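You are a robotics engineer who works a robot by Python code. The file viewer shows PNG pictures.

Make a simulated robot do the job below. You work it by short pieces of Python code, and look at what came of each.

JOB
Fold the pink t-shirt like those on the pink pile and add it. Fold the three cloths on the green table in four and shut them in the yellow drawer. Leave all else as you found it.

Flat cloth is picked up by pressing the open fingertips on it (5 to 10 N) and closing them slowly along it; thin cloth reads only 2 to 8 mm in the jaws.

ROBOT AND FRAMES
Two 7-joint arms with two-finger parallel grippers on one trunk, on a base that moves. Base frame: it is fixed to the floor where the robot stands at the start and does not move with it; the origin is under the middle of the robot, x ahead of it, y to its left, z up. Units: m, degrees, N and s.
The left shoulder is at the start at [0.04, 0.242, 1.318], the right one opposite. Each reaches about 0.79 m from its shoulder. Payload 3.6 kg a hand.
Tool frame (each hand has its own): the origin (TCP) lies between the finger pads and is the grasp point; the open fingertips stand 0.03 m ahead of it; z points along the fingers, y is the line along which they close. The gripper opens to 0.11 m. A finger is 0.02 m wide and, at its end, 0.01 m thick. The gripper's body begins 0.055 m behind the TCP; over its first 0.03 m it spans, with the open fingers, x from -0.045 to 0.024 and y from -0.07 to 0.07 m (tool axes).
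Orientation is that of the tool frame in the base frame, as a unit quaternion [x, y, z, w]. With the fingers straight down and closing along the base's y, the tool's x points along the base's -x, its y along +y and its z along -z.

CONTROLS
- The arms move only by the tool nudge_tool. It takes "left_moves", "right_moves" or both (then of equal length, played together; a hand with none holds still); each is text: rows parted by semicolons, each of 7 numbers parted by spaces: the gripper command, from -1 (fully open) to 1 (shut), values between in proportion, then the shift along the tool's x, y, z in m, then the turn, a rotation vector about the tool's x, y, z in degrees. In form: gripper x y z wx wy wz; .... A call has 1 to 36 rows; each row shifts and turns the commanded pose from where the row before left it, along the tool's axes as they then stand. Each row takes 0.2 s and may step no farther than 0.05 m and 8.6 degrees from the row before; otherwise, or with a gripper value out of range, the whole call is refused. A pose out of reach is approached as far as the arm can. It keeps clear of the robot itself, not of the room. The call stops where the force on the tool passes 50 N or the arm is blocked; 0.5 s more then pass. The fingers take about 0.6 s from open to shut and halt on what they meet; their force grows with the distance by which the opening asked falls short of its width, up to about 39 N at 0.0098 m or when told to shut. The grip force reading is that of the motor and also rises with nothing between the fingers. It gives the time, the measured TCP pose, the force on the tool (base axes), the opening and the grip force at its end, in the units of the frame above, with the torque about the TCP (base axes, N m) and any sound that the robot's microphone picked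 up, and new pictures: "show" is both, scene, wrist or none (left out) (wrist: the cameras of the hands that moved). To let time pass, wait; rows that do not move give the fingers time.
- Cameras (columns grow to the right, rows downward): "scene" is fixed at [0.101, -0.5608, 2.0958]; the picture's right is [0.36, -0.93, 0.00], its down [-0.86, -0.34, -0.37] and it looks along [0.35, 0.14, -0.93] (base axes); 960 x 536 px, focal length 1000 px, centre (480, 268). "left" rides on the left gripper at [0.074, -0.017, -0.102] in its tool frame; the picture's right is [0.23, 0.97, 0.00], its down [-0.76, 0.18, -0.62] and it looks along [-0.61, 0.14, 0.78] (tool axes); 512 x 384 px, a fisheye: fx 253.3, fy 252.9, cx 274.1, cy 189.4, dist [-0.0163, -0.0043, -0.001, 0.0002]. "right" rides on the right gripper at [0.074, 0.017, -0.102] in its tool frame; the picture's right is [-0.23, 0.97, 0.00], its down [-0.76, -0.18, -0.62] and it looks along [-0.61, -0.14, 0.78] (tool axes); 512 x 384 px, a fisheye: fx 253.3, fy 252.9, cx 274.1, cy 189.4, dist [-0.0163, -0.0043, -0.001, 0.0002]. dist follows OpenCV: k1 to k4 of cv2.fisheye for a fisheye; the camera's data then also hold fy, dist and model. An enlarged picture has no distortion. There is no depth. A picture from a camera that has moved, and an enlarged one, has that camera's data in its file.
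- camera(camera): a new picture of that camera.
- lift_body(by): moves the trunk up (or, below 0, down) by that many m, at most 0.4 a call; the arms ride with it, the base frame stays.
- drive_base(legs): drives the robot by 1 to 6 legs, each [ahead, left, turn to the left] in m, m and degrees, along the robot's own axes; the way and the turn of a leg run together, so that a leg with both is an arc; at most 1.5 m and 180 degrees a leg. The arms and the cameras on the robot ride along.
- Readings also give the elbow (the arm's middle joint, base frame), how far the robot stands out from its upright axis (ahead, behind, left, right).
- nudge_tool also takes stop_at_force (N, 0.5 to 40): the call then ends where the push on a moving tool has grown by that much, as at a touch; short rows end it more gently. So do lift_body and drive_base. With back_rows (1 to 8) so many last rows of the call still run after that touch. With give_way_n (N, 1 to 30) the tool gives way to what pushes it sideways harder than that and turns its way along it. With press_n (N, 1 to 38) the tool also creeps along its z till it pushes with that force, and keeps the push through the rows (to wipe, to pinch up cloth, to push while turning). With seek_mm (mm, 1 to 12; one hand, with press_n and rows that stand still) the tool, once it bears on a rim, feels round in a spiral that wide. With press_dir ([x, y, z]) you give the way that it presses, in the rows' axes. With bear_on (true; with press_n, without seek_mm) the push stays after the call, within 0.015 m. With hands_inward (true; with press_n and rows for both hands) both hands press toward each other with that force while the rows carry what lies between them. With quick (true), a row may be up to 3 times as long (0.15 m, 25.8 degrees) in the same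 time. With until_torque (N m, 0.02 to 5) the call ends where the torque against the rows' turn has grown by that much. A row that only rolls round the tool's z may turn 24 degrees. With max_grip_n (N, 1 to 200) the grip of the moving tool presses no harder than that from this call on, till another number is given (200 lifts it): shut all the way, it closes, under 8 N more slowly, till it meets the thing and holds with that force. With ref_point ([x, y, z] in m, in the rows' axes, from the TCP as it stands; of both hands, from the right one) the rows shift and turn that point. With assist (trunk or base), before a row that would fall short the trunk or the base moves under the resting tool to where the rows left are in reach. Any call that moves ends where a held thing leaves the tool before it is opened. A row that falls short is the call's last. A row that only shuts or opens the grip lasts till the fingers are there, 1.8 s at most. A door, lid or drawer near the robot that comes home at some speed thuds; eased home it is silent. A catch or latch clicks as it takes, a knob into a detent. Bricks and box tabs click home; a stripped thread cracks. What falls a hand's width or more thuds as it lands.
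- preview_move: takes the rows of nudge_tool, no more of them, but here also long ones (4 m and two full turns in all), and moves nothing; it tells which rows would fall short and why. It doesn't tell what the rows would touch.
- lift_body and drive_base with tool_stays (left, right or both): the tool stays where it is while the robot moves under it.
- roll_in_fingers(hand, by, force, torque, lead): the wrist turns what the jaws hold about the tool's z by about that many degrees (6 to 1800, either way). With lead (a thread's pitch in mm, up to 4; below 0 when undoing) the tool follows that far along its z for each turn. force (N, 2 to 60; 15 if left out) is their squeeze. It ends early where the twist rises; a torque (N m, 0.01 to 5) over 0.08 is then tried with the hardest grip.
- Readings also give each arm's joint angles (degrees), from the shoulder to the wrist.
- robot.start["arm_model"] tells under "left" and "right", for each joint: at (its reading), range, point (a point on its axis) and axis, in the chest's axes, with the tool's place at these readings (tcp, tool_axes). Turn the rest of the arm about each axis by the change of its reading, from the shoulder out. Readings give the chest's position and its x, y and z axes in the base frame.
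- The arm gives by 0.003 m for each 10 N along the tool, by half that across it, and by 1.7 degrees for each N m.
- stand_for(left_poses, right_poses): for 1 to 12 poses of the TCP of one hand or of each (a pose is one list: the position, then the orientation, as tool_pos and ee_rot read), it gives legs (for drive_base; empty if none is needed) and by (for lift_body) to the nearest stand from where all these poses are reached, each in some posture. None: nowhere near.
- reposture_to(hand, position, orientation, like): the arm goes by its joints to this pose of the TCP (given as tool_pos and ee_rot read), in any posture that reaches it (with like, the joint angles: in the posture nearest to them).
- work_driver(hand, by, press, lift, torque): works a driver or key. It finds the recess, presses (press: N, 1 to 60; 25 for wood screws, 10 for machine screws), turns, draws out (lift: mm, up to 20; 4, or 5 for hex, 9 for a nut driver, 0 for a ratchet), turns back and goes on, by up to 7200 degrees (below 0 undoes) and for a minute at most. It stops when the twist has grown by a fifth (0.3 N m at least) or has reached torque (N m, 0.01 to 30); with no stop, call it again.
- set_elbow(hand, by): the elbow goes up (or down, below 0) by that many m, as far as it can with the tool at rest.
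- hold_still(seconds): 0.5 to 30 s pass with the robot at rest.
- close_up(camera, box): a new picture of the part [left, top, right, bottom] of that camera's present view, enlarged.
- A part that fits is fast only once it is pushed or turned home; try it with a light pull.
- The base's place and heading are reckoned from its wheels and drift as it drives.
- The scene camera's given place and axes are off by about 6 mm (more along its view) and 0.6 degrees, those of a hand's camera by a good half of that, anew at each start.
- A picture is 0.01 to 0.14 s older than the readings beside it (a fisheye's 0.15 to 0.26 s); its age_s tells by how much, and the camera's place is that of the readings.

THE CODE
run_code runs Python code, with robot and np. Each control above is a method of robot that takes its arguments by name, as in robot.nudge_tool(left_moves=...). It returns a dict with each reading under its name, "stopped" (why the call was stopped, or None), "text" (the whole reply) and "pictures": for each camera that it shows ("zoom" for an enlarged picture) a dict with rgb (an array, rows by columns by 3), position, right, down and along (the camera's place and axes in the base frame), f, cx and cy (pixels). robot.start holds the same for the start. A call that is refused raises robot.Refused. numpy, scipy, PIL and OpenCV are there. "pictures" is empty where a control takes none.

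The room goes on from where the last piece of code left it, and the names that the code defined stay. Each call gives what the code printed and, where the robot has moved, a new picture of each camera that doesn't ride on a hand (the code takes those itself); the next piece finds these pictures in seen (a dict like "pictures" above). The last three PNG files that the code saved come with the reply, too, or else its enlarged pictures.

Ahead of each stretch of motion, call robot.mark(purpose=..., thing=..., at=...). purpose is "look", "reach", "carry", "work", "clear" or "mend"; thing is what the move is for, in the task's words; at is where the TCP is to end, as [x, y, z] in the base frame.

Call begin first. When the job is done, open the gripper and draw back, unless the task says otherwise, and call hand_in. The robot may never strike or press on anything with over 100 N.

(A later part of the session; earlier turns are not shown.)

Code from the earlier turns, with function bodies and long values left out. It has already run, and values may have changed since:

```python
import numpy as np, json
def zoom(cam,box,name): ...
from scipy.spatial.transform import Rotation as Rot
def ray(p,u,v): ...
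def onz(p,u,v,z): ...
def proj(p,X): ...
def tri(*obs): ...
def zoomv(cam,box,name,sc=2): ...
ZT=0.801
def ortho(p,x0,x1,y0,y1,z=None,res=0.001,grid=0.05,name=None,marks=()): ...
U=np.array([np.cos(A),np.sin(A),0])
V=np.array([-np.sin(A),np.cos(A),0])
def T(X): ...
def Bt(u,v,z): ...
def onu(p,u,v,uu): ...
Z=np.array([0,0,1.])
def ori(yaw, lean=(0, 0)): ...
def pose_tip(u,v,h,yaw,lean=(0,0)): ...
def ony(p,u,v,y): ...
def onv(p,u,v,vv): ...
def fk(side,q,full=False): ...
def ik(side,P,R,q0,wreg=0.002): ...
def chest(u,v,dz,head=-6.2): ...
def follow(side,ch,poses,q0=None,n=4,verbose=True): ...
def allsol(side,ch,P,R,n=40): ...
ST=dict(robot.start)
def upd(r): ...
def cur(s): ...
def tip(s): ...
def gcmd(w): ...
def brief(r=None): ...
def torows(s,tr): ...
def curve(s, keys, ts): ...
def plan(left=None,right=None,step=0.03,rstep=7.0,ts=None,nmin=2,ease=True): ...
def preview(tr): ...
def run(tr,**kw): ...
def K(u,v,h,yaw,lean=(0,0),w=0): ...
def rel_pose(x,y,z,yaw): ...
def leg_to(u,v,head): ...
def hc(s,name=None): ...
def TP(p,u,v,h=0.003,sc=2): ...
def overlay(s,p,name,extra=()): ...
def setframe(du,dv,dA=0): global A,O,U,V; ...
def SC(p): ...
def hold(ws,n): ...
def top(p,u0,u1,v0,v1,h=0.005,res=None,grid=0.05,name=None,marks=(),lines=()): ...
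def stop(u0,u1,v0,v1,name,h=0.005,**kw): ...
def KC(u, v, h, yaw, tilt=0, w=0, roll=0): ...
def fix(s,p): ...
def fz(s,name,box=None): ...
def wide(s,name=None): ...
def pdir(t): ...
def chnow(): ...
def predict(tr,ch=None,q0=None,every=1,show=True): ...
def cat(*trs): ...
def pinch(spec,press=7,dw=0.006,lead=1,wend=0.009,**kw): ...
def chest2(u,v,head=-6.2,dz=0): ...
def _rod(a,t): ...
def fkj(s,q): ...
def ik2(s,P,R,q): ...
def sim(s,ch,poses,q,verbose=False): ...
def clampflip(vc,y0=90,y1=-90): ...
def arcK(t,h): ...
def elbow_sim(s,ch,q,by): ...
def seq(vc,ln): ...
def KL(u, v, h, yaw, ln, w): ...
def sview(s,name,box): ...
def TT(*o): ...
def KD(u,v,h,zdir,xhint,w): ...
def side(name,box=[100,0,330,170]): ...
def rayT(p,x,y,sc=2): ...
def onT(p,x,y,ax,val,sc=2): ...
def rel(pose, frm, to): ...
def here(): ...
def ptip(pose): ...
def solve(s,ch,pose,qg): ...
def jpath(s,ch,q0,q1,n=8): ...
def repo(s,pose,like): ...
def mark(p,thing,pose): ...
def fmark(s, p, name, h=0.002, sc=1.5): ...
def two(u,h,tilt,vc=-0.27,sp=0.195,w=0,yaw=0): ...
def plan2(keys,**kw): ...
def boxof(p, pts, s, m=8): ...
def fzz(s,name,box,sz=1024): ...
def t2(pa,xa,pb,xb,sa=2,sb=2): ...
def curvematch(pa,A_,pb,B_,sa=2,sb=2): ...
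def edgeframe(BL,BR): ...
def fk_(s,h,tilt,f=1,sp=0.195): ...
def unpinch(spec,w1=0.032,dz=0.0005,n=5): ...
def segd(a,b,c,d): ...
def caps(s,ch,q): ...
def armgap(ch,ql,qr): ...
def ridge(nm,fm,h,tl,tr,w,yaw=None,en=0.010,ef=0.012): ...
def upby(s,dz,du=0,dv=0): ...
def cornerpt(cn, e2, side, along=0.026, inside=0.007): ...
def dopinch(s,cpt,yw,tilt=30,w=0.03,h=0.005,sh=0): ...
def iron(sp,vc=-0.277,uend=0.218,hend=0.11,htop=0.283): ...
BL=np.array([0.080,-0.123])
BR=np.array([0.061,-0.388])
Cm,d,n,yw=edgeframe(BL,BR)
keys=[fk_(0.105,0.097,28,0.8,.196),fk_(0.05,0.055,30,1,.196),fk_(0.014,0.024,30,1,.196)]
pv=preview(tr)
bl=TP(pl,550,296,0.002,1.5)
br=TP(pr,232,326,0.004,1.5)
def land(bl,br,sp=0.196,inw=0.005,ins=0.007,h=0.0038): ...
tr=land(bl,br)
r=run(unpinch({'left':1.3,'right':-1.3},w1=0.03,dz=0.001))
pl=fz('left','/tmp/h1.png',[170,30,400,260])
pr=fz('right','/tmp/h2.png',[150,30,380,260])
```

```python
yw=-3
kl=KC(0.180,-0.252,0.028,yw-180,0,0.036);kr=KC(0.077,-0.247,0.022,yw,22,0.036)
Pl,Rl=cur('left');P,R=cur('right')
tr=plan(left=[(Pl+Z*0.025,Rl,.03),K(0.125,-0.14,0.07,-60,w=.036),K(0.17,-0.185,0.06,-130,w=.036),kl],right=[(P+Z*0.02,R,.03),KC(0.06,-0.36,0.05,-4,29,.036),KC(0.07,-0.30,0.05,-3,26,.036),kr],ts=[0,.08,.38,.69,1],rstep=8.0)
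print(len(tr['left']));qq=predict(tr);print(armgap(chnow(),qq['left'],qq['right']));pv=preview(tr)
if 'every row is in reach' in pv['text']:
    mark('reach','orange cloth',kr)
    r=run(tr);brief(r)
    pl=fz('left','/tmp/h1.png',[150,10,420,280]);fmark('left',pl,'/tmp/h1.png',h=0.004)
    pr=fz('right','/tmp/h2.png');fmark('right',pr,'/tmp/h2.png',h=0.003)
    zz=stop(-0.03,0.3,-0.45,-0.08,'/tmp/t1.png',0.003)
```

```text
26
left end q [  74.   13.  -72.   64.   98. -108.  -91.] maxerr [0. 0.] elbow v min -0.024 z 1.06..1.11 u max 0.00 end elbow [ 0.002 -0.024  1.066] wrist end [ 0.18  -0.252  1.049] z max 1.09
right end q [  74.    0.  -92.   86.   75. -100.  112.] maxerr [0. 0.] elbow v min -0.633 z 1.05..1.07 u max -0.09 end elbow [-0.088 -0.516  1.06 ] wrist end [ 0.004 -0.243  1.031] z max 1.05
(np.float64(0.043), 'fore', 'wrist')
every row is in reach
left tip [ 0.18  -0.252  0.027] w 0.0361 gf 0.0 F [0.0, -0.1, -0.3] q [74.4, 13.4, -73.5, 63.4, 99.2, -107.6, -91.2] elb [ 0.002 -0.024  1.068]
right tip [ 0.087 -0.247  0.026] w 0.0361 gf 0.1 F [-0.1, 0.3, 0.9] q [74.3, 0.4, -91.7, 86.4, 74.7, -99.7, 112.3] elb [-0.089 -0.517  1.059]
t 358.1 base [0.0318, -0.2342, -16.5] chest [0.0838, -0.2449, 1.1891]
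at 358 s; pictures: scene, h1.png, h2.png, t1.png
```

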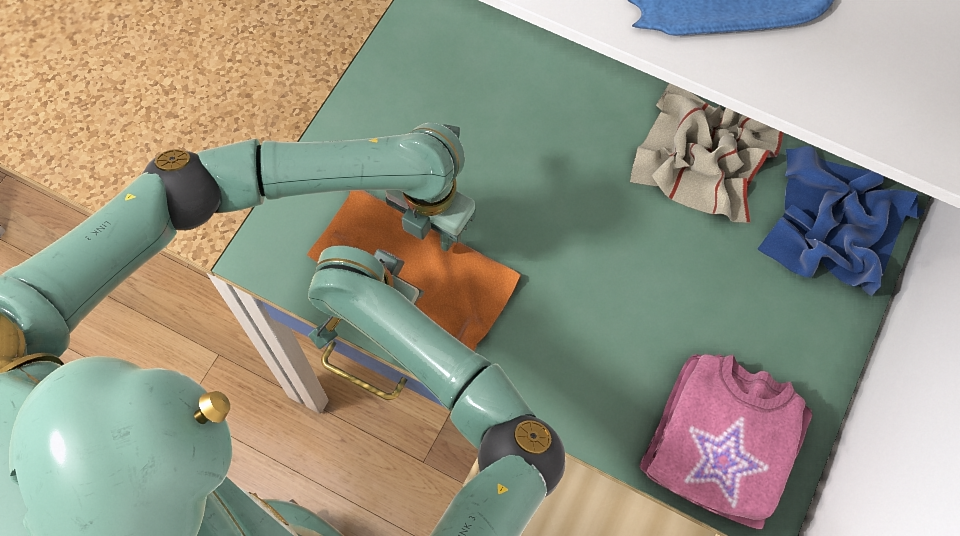

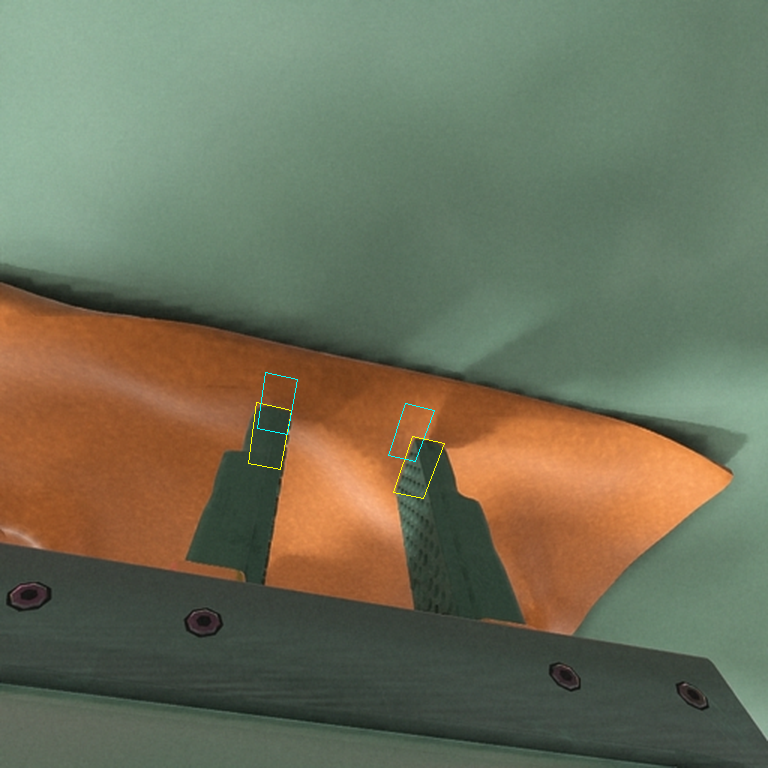

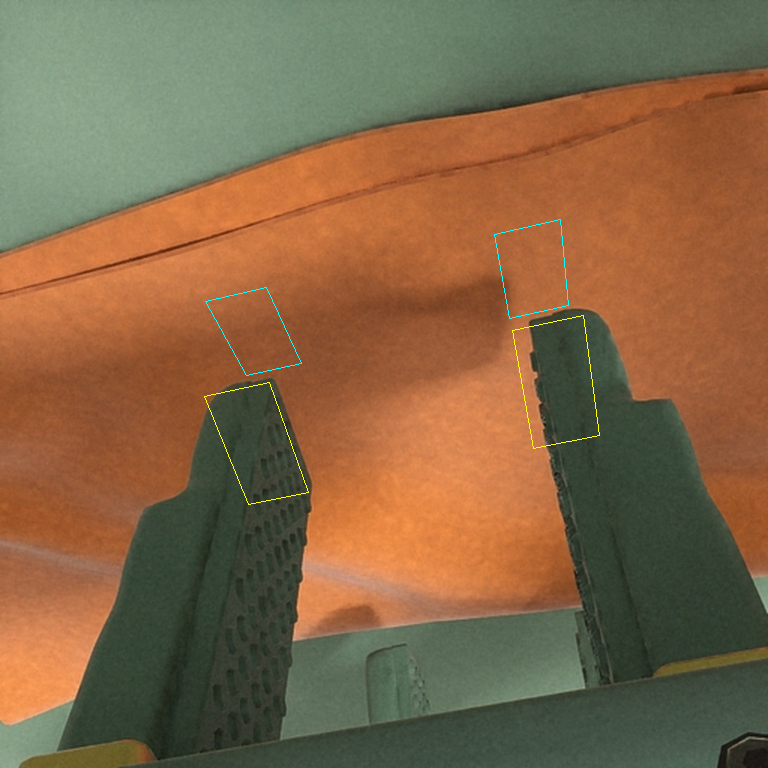

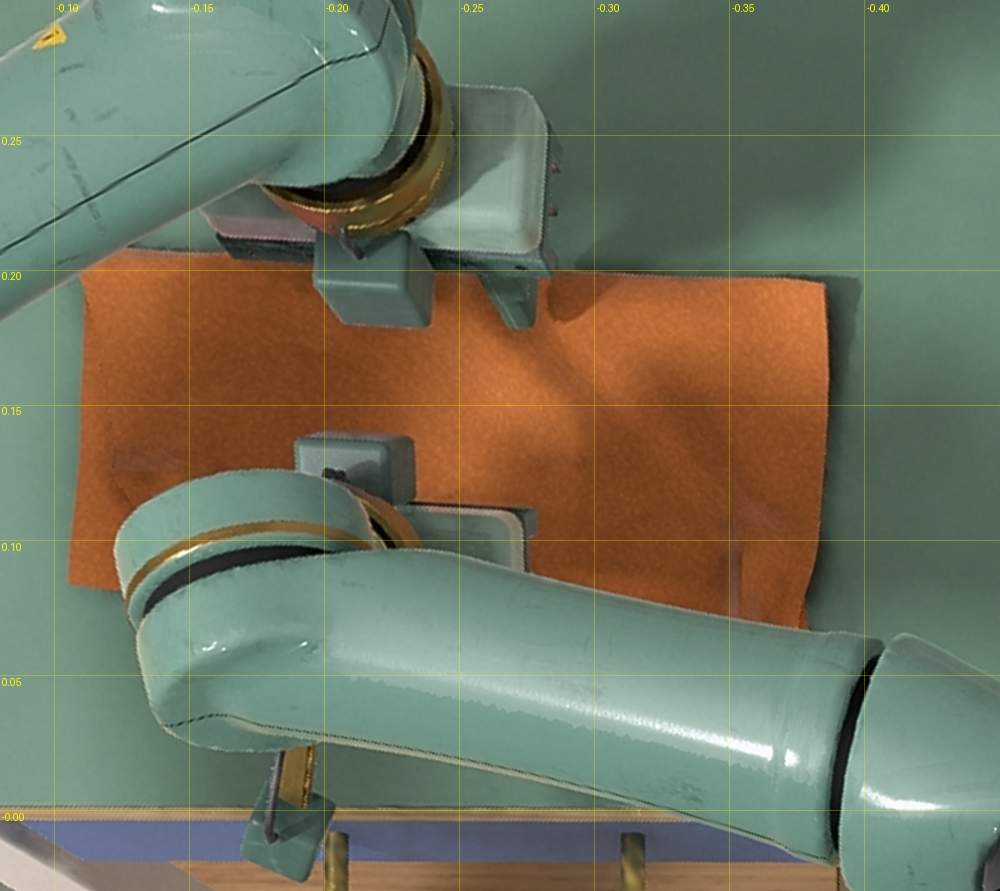

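```python
print(TP(pr,240,233,0.003,1.5),TP(pr,520,155,0.003,1.5))
ua=0.0705
kl=KC(0.180,-0.252,0.0055,yw-180,0,0.036);kr=KC(ua,-0.2468,0.005,yw,19,0.036)
r=run(plan(left=[KC(0.180,-0.252,0.013,yw-180,0,0.036),kl],right=[KC(ua,-0.2468,0.012,yw,19,0.036),kr],step=0.015))
r=run(hold({'left':0.036,'right':0.036},3),press_n=7,press_dir=pdir(9));print(tip('left'),tip('right'),ST['left_ft_force'],ST['right_ft_force'])
pr=fz('right','/tmp/h0.png')
r=pinch({'left':0,'right':0},press=7,press_dir=pdir(9));brief(r)
pl=fz('left','/tmp/h1.png');pr=fz('right','/tmp/h2.png')
```

```text
[ 0.066 -0.265] [ 0.066 -0.223]
[ 0.181 -0.252  0.003] [ 0.08  -0.247  0.005] [-0.5, 0.8, 7.5] [0.0, -0.2, 3.9]
left tip [ 0.181 -0.252  0.003] w 0.0022 gf 38.7 F [0.3, 0.8, 6.6] q [72.2, 12.4, -73.6, 60.9, 95.1, -103.8, -94.3] elb [-0.002 -0.029  1.057]
right tip [ 0.081 -0.247  0.005] w 0.0017 gf 38.8 F [-0.3, -1.0, 7.2] q [72.4, -0.6, -91.8, 82.7, 75.6, -98.2, 109.7] elb [-0.092 -0.512  1.049]
t 363.6 base [0.0318, -0.2342, -16.5] chest [0.0827, -0.2448, 1.1892]
at 364 s; pictures: scene, h0.png, h1.png, h2.png
```

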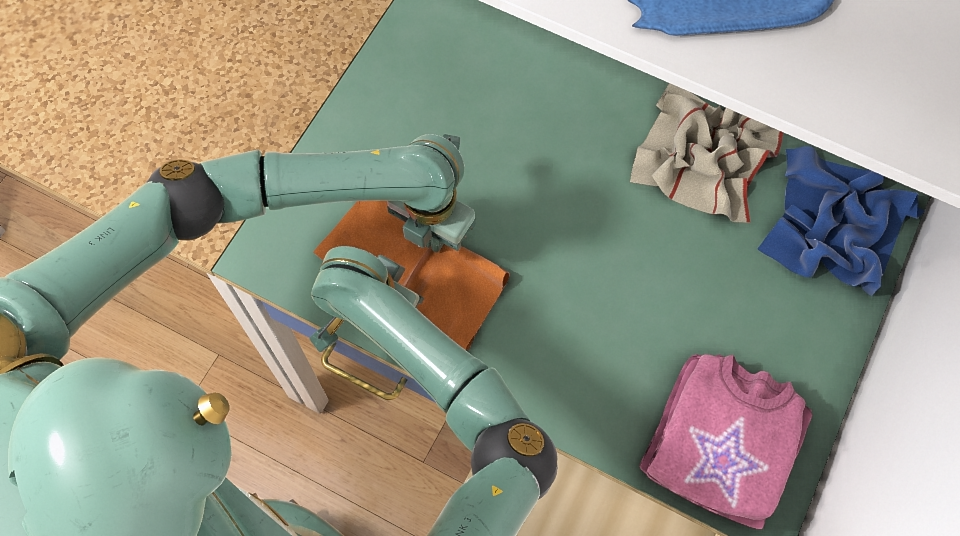

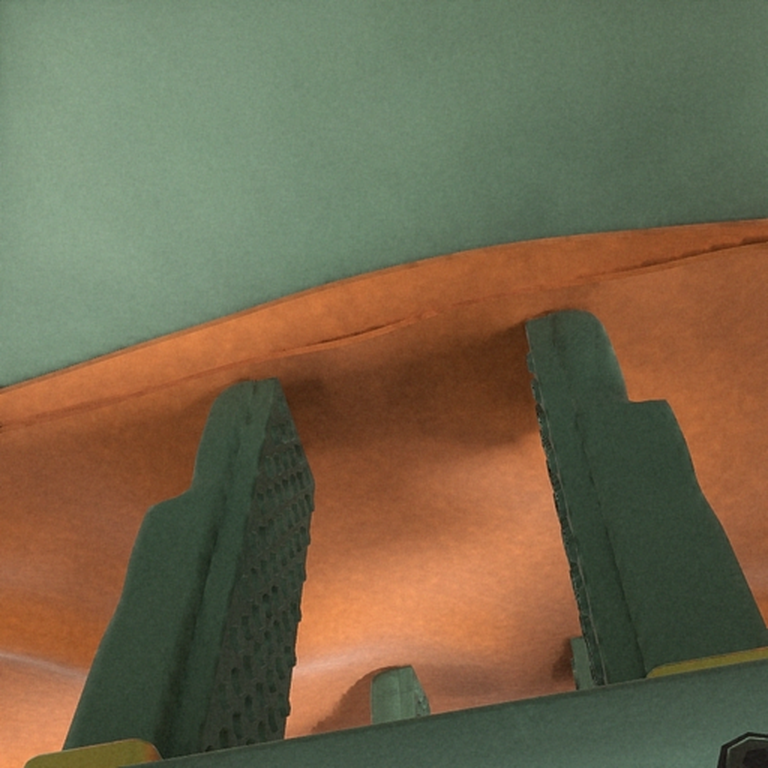

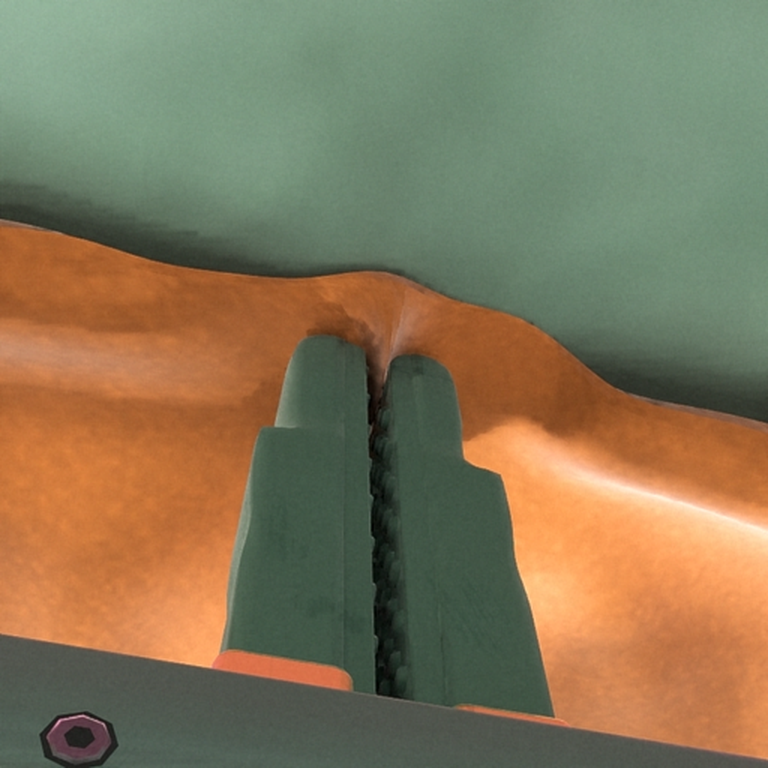

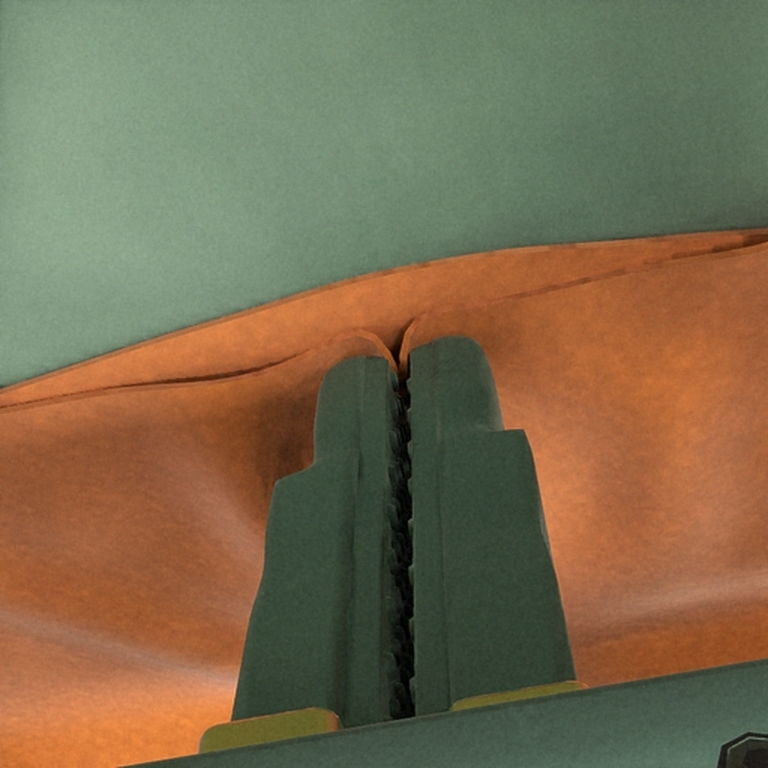

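```python
e1=TP(pr,230,318,0.0015,1.5);e2=TP(pr,540,245,0.0015,1.5);e3=TP(pr,390,270,0.0015,1.5);print('bottom edge',e1,e3,e2,'top hem',TP(pr,250,372,0.003,1.5),TP(pr,540,291,0.003,1.5))
ub=max(e1[0],e2[0])+0.0065;print(ub)
mark('mend','orange cloth',KC(ub,-0.2468,0.003,yw,19,0.036))
ks=[KC(ua+0.002,-0.2468,0.007,yw,19,0),KC(ua+0.002,-0.2468,0.009,yw,19,0.02),KC(ua-0.003,-0.2468,0.009,yw,19,0.036),KC(ub,-0.2468,0.008,yw,19,0.036),KC(ub,-0.2468,0.0035,yw,19,0.036)]
r=run({'right':ks})
r=run(hold({'right':0.036},3),press_n=7,press_dir=pdir(19));brief(r)
pr=fz('right','/tmp/h2.png')
```

```text
bottom edge [ 0.057 -0.265] [ 0.057 -0.242] [ 0.059 -0.223] top hem [ 0.067 -0.266] [ 0.065 -0.224]
0.0655
left tip [ 0.181 -0.252  0.003] w 0.0022 gf 38.4 F [0.3, 0.7, 7.0] q [72.2, 12.4, -73.6, 60.9, 95.0, -103.8, -94.3] elb [-0.002 -0.029  1.057]
right tip [ 0.075 -0.247  0.005] w 0.0358 gf 0.0 F [-0.4, -0.8, 6.1] q [72.1, -0.1, -92.0, 84.4, 75.5, -98.9, 111.0] elb [-0.094 -0.514  1.048]
t 365.8 base [0.0318, -0.2342, -16.5] chest [0.0827, -0.2448, 1.1892]
at 366 s; pictures: scene, h2.png
```

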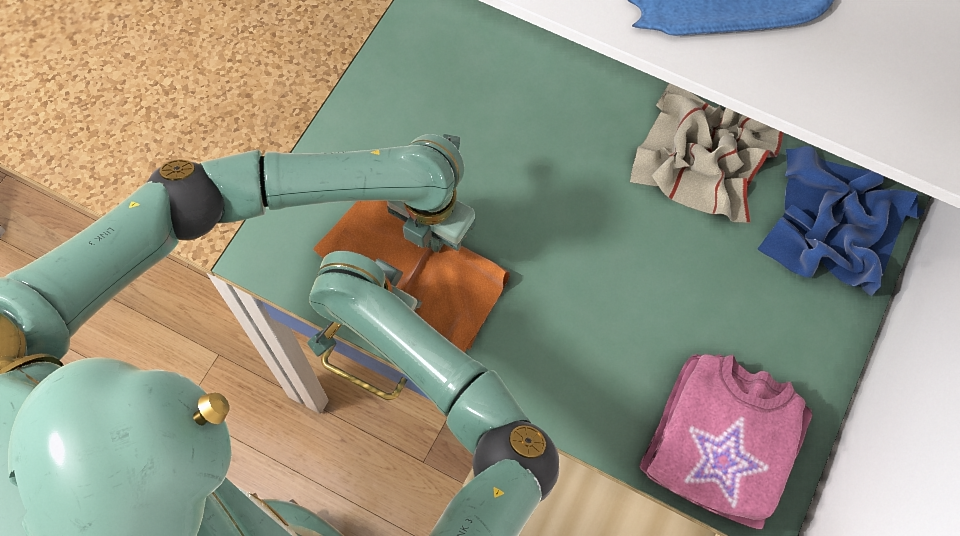

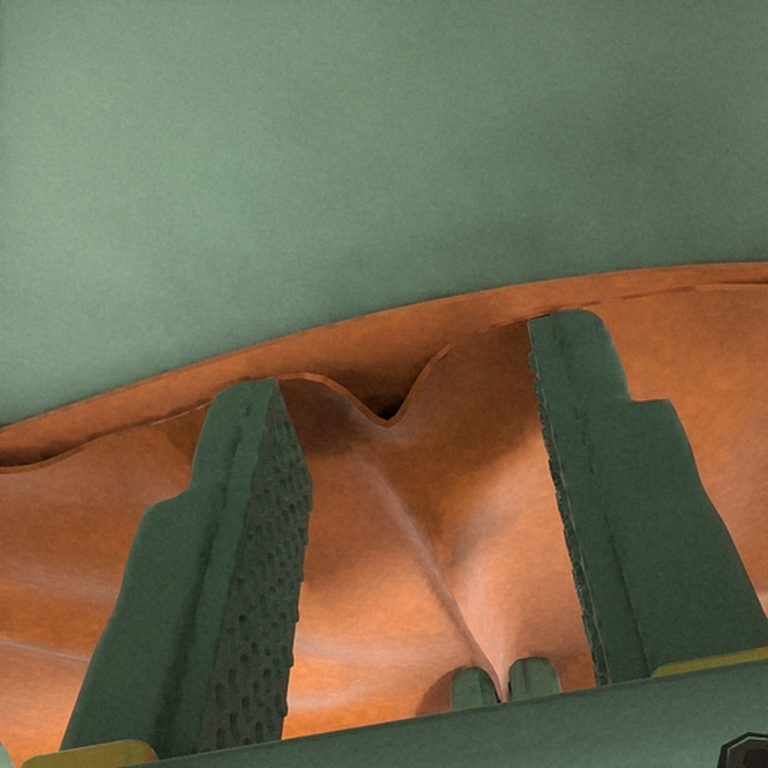

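```python
ub2=ub-0.0033
ks=[KC(ub,-0.2468,0.0055,yw,21,0.036),KC(ub2,-0.2468,0.0055,yw,23,0.036),KC(ub2,-0.2468,0.002,yw,23,0.036)]
r=run({'right':ks})
r=run(hold({'right':0.036},3),press_n=8,press_dir=pdir(23));print(tip('right'),ST['right_ft_force'])
pr=fz('right','/tmp/h1.png')
r=pinch({'right':0},press=8,press_dir=pdir(23));brief(r)
pr=fz('right','/tmp/h2.png')
```

```text
[ 0.071 -0.247  0.004] [-0.3, 0.2, 8.6]
left tip [ 0.181 -0.252  0.003] w 0.0022 gf 39.2 F [0.3, 0.6, 6.6] q [72.2, 12.4, -73.6, 60.9, 95.0, -103.8, -94.4] elb [-0.002 -0.029  1.057]
right tip [ 0.071 -0.247  0.005] w 0.0022 gf 15.6 F [-0.4, -0.2, 9.1] q [71.2, 0.8, -93.4, 88.0, 70.3, -99.4, 114.4] elb [-0.097 -0.518  1.043]
t 384.2 base [0.0318, -0.2342, -16.5] chest [0.0826, -0.2447, 1.1892]
at 384 s; pictures: scene, h1.png, h2.png
```

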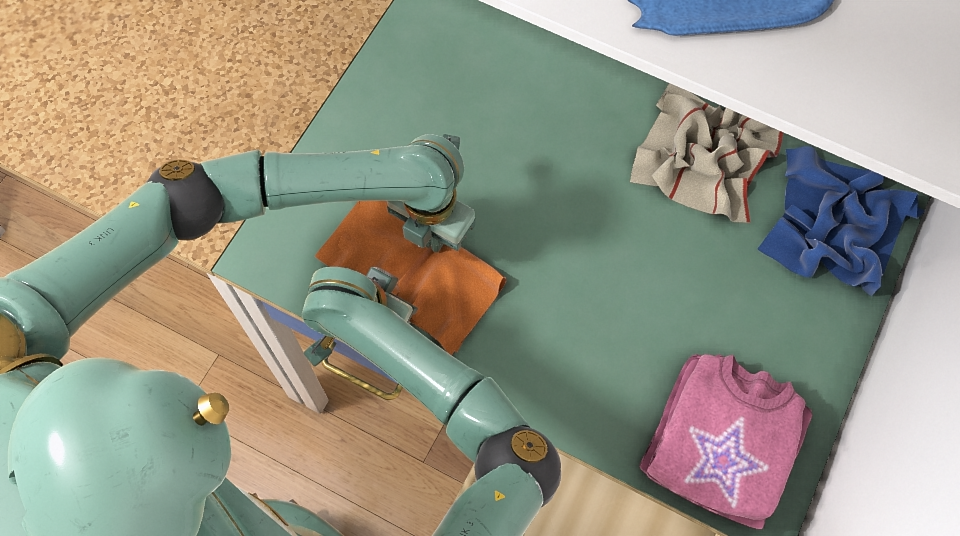

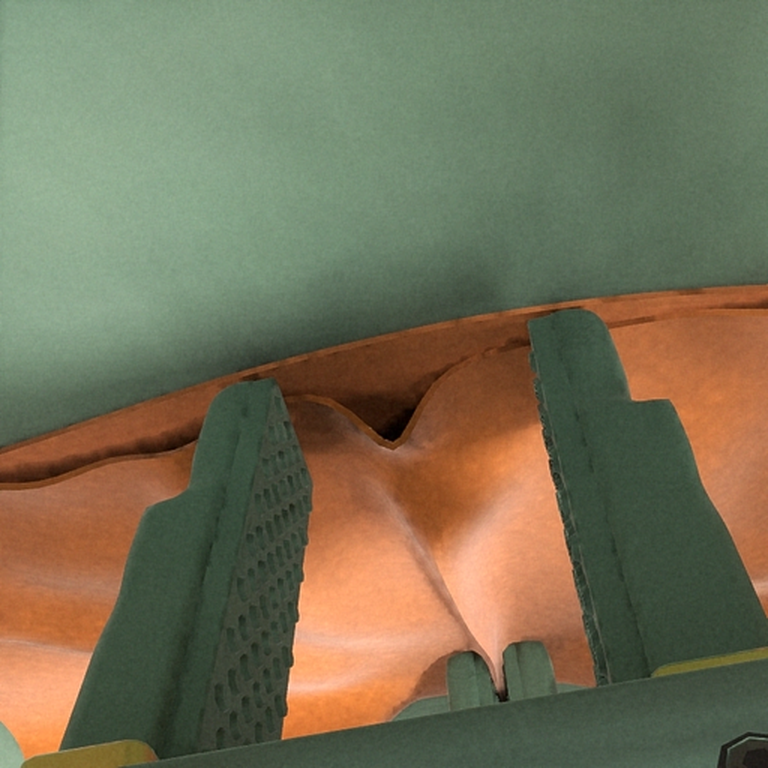

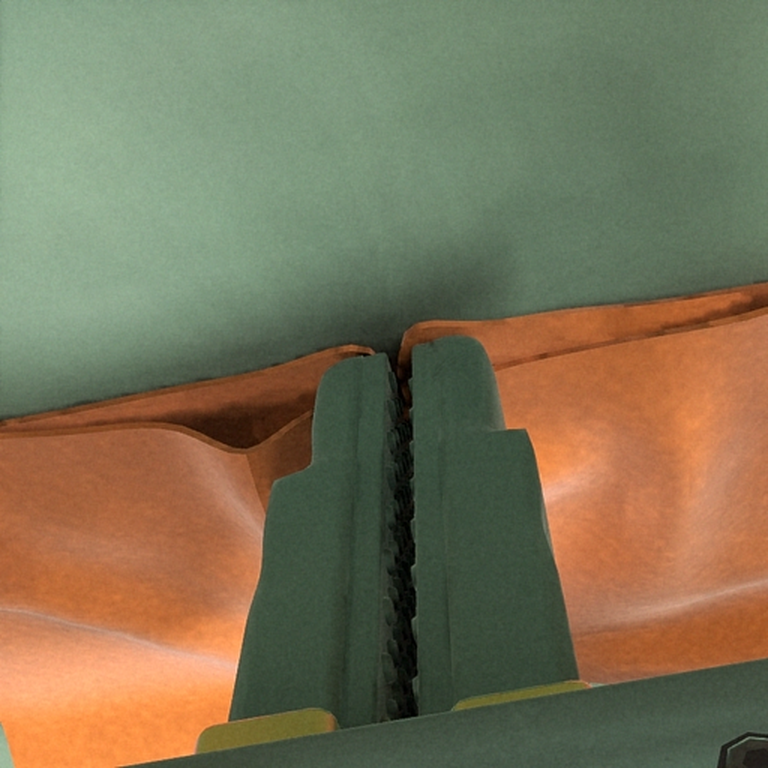

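```python
mark('work','orange cloth',upby('right',0.155))
r=run(plan(left=[upby('left',0.05,du=-0.001)],right=[upby('right',0.05,du=0.001)],step=0.018));brief(r)
pl=fz('left','/tmp/h1.png',[130,0,440,300]);pr=fz('right','/tmp/h2.png',[150,30,380,260])
zz=stop(-0.03,0.3,-0.45,-0.08,'/tmp/t1.png',0.003)
```

```text
left tip [ 0.18  -0.252  0.05 ] w 0.002 gf 39.5 F [0.2, 0.0, -0.5] q [76.2, 14.5, -73.0, 66.5, 101.6, -110.9, -88.1] elb [ 0.007 -0.019  1.078]
right tip [ 0.073 -0.247  0.052] w 0.0022 gf 15.2 F [0.0, 0.2, 0.8] q [75.7, 1.3, -90.2, 92.5, 78.2, -106.5, 117.8] elb [-0.086 -0.523  1.066]
t 385.5 base [0.0318, -0.2342, -16.5] chest [0.0839, -0.2451, 1.1892]
at 386 s; pictures: scene, h1.png, h2.png, t1.png
```

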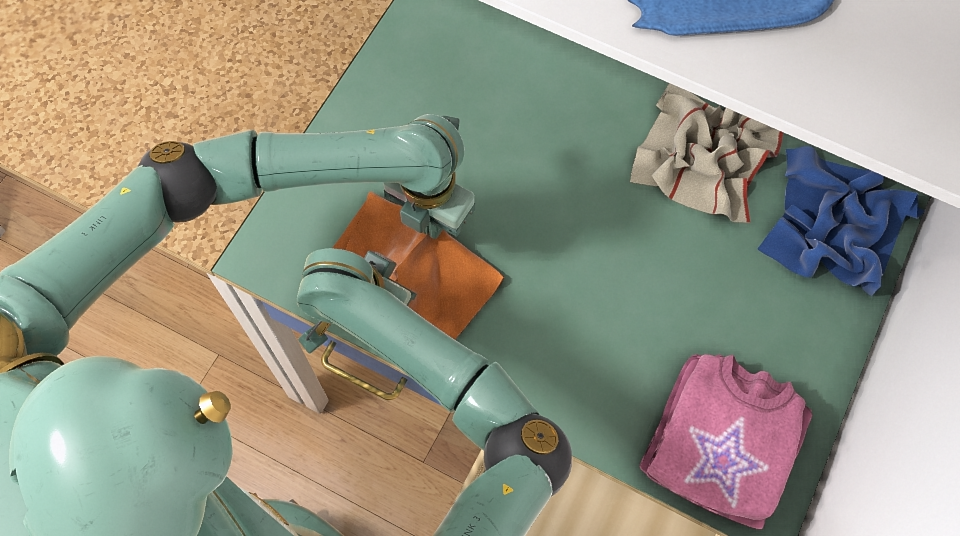

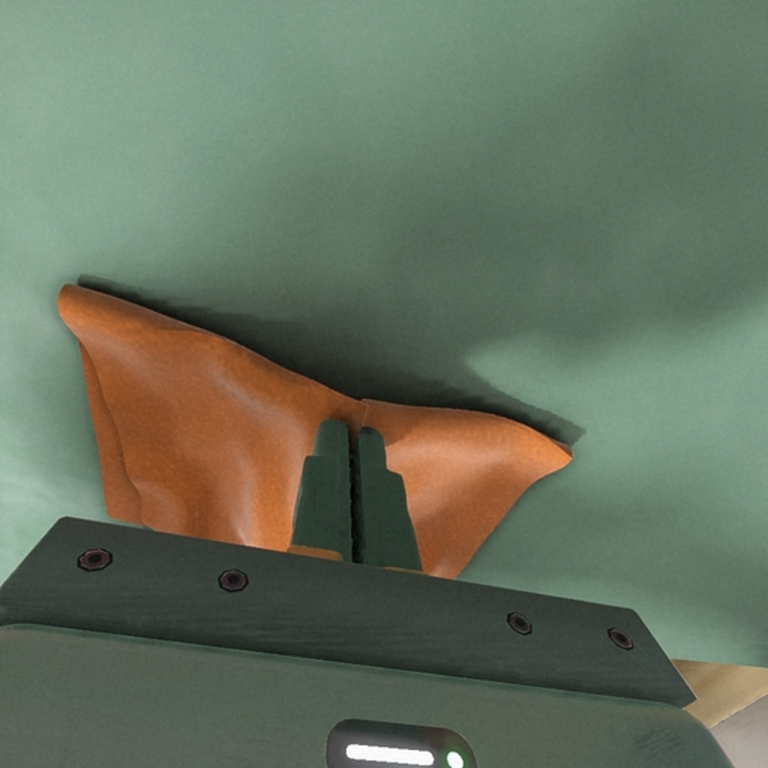

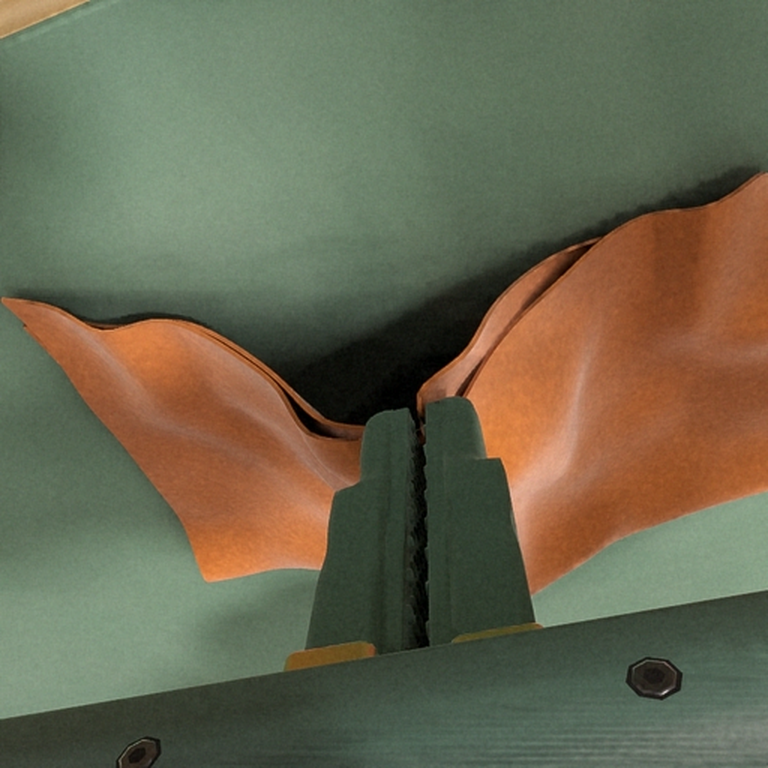

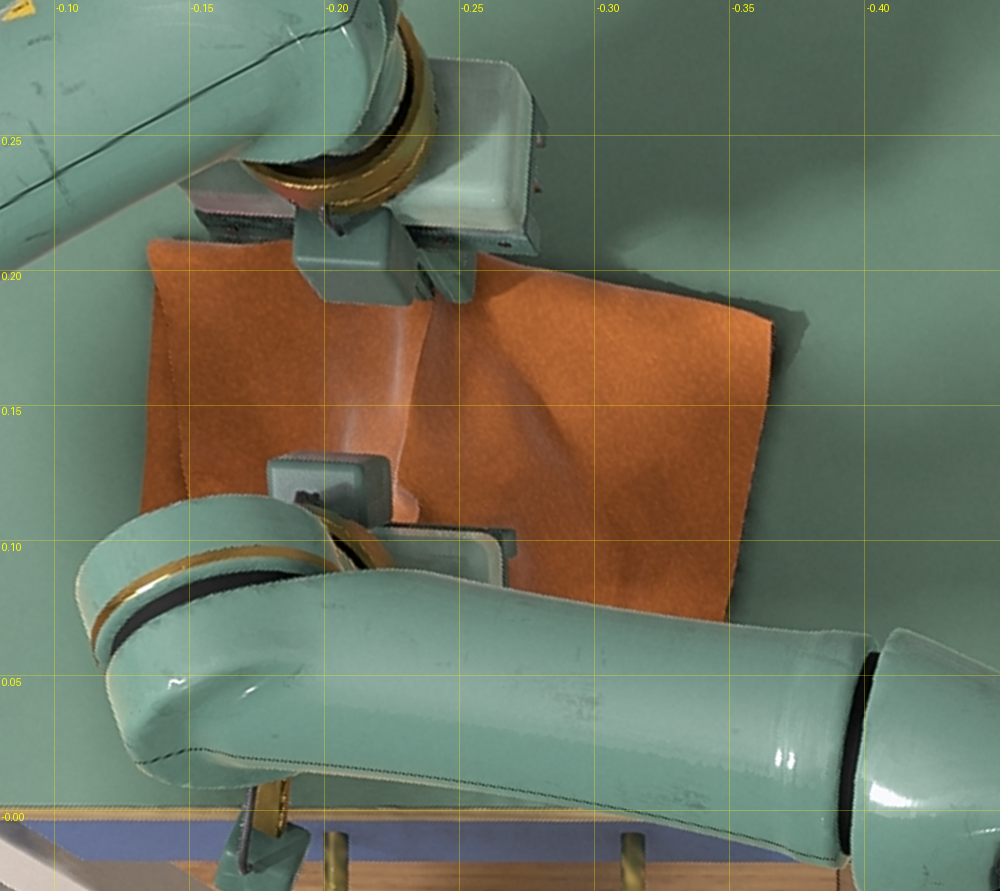

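```python
r=run(plan(left=[upby('left',0.108)],right=[upby('right',0.108)],step=0.022));brief(r)
pl=fz('left','/tmp/h1.png',[130,0,440,300]);pr=fz('right','/tmp/h2.png',[110,0,420,300])
def pair(u,v,h,th,tl,tr_,lean=0,sp=None,w=0):
    # the two fingertip centres lie sp apart along heading th (right hand to left hand); lean>0 tips the hands' tops to the left of that heading
    e=np.cos(np.radians(th))*U+np.sin(np.radians(th))*V;Rl=Rot.from_rotvec(-np.radians(lean)*e).as_matrix();c=Bt(u,v,ZT+h);out=[]
    for sg,yaw,t in((1,th-180,tl),(-1,th,tr_)):
        R=Rl@ori(yaw)@Rot.from_euler('y',-t,degrees=True).as_matrix();out.append((c+sg*e*(sp or SP)/2-0.03*R[:,2],R,w))
    return out
tL,tR=tip('left'),tip('right');SP=float(np.linalg.norm((tL-tR)[:2]));print(SP,(tL+tR)/2)
Dst=(-0.40,-0.24,-46.2);h0=here()
kD=pair(-0.07,-0.572,0.165,90,0,14,0);kpre=[rel(k,Dst,h0) for k in kD];print([ptip(k) for k in kpre])
c0=(tL+tR)/2;c1=(ptip(kpre[0])+ptip(kpre[1]))/2;th1=90+h0[2]-Dst[2]
keys=[pair(*(c0[:2]+(c1[:2]-c0[:2])*f),0.165,-3+(th1+3)*f,0,23-9*f) for f in np.linspace(0,1,7)[1:]]
tr=plan2(keys,rstep=7.5);print(len(tr['left']));pv=preview(tr)
ch=chnow();ql=np.array(ST['left_joint angles']);qr=np.array(ST['right_joint angles'])
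for k in keys:
    ql,il=sim('left',ch,[k[0]],ql);qr,ir=sim('right',ch,[k[1]],qr);print(ql.round(0),il['err'],qr.round(0),ir['err'],armgap(ch,ql,qr))
chD=chest2(*Dst)
for k in[kD,pair(-0.035,-0.572,0.0,90,0,14,8),pair(-0.1,-0.572,-0.06,90,0,14,12),pair(-0.165,-0.572,-0.12,90,0,14,15)]:
    ql,il=sim('left',chD,[k[0]],ql,True);qr,ir=sim('right',chD,[k[1]],qr,True);print(armgap(chD,ql,qr))
```

```text
left tip [ 0.181 -0.251  0.158] w 0.002 gf 38.8 F [0.2, 0.1, -0.4] q [87.7, 16.5, -73.1, 71.4, 118.4, -123.6, -77.5] elb [ 0.022 -0.011  1.138]
right tip [ 0.073 -0.247  0.16 ] w 0.0022 gf 15.2 F [0.2, -0.1, 0.7] q [88.5, 1.2, -84.5, 97.7, 97.0, -117.2, 124.9] elb [-0.067 -0.526  1.136]
t 387.1 base [0.0318, -0.2342, -16.5] chest [0.0838, -0.2451, 1.1892]
0.10807404868885037 [ 0.127 -0.249  0.159]
[array([ 0.022, -0.325,  0.165]), array([ 0.076, -0.419,  0.165])]
18
every row is in reach
[  91.   18.  -77.   76.  122. -121.  -55.] 0.0 [  84.   12.  -78.  107.   97. -113.   99.] 0.0 (np.float64(0.066), 'wrist', 'body')
[  93.   20.  -82.   82.  123. -117.  -31.] 0.0 [  79.   21.  -71.  110.  100. -110.   70.] 0.0 (np.float64(0.062), 'wrist', 'wrist')
[  96.   21.  -87.   88.  125. -113.   -7.] 0.0 [  77.   26.  -66.  107.  108. -110.   41.] 0.0 (np.float64(0.059), 'wrist', 'wrist')
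[ 100.   20.  -92.   93.  125. -107.   17.] 0.0 [  76.   27.  -62.  101.  117. -115.   16.] 0.0 (np.float64(0.055), 'wrist', 'wrist')
[ 103.   17.  -96.   97.  126. -102.   41.] 0.0 [  77.   26.  -61.   93.  125. -123.   -5.] 0.0 (np.float64(0.052), 'wrist', 'wrist')
[ 107.   12. -100.   99.  127.  -96.   65.] 0.0 [  78.   23.  -61.   87.  131. -132.  -22.] 0.0 (np.float64(0.048), 'wrist', 'wrist')
left [ 107.   12. -100.   99.  127.  -96.   65.] err 0.000 elbow [ 0.071 -0.269  1.23 ] wrist [-0.07  -0.518  1.186]
right [  78.   22.  -61.   86.  131. -132.  -22.] err 0.000 elbow [-0.343 -0.727  1.097] wrist [-0.07  -0.679  1.179]
(np.float64(0.048), 'wrist', 'wrist')
left [  89.    9. -110.   90.   99.  -87.   62.] err 0.000 elbow [ 0.06  -0.281  1.127] wrist [-0.066 -0.518  1.019]
right [  55.   14.  -49.   74.   91. -111.  -53.] err 0.000 elbow [-0.353 -0.663  0.989] wrist [-0.065 -0.679  1.012]
(np.float64(0.048), 'wrist', 'wrist')
left [  82.   -1. -116.   86.   90.  -87.   73.] err 0.000 elbow [ 0.015 -0.316  1.088] wrist [-0.146 -0.518  0.956]
right [  41.   23.  -47.   87.   83. -100.  -61.] err 0.000 elbow [-0.433 -0.663  0.949] wrist [-0.144 -0.679  0.95 ]
(np.float64(0.048), 'wrist', 'wrist')
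left [  72.  -13. -121.   75.   84.  -87.   80.] err 0.000 elbow [-0.049 -0.34   1.042] wrist [-0.222 -0.518  0.894]
right [ 28.  30. -44.  92.  75. -86. -72.] err 0.000 elbow [-0.505 -0.651  0.931] wrist [-0.22  -0.679  0.887]
(np.float64(0.048), 'wrist', 'wrist')
at 388 s; pictures: scene, h1.png, h2.png
```

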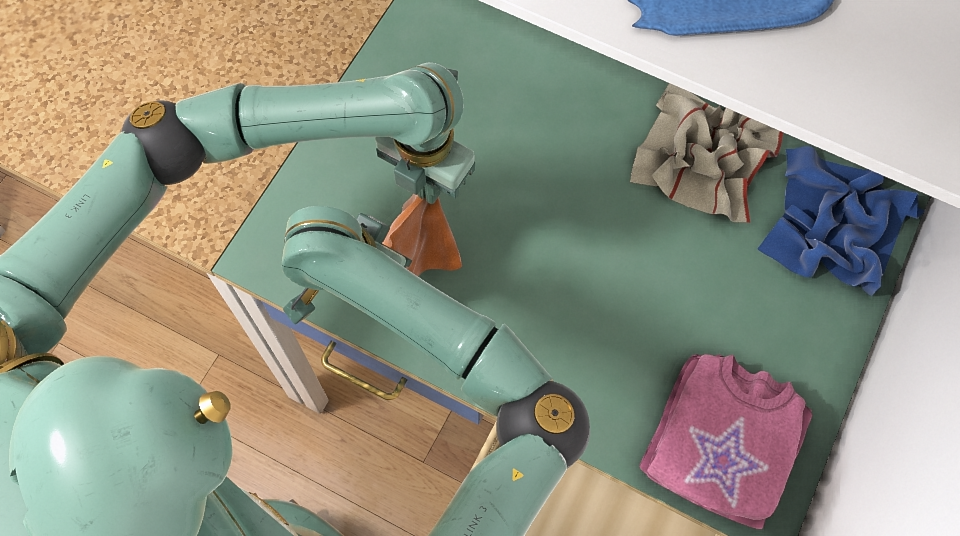

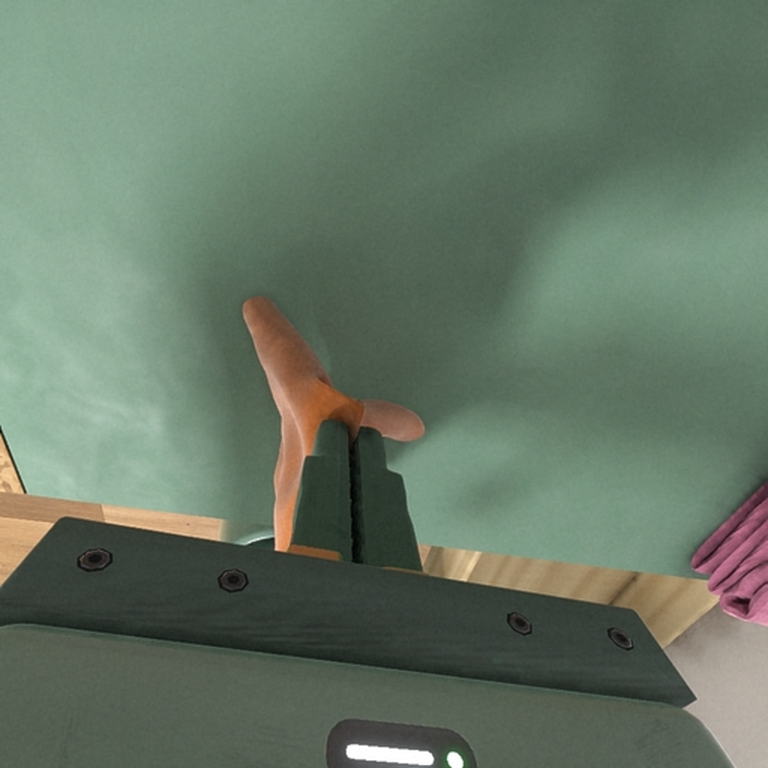

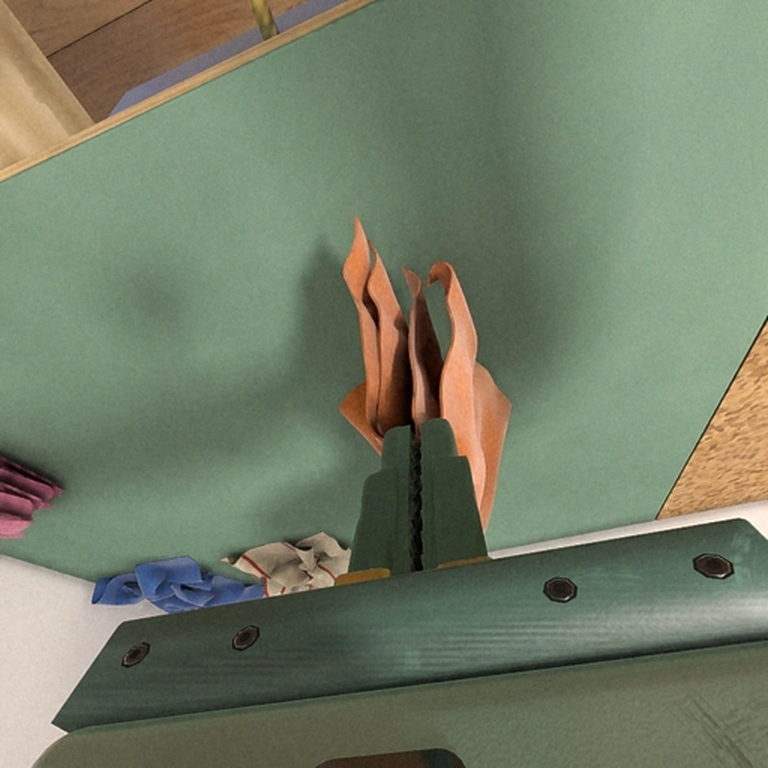

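```python
print('right tube',t2(pl,(422,430),pr,(342,405),1.5,1.5),'left tube',t2(pl,(255,298),pr,(497,385),1.5,1.5))
mark('carry','orange cloth',pair(-0.165,-0.572,-0.12,90,0,14,15)[1])
r=run(tr)
if not r['stopped']:
    r=upd(robot.drive_base(legs=[leg_to(*Dst)]))
brief(r)
pl=wide('left','/tmp/h1.png');pr=wide('right','/tmp/h2.png')
```

```text
right tube ([np.float64(0.144), np.float64(-0.311), np.float64(0.051)], [0.0008, 0.0008]) left tube ([np.float64(0.197), np.float64(-0.198), np.float64(0.019)], [0.0055, 0.0055])
left tip [-0.074 -0.519  0.165] w 0.002 gf 39.1 F [0.2, 0.0, -0.4] q [108.1, 11.4, -100.9, 98.4, 127.4, -95.6, 64.5] elb [ 0.069 -0.272  1.233]
right tip [-0.075 -0.627  0.165] w 0.002 gf 14.6 F [0.1, 0.0, 0.4] q [78.5, 23.3, -61.2, 86.9, 131.5, -131.2, -22.5] elb [-0.351 -0.726  1.098]
t 394.3 base [0.0343, -0.2228, -46.5] chest [0.0723, -0.2611, 1.1888]
at 395 s; pictures: scene, h1.png, h2.png
```

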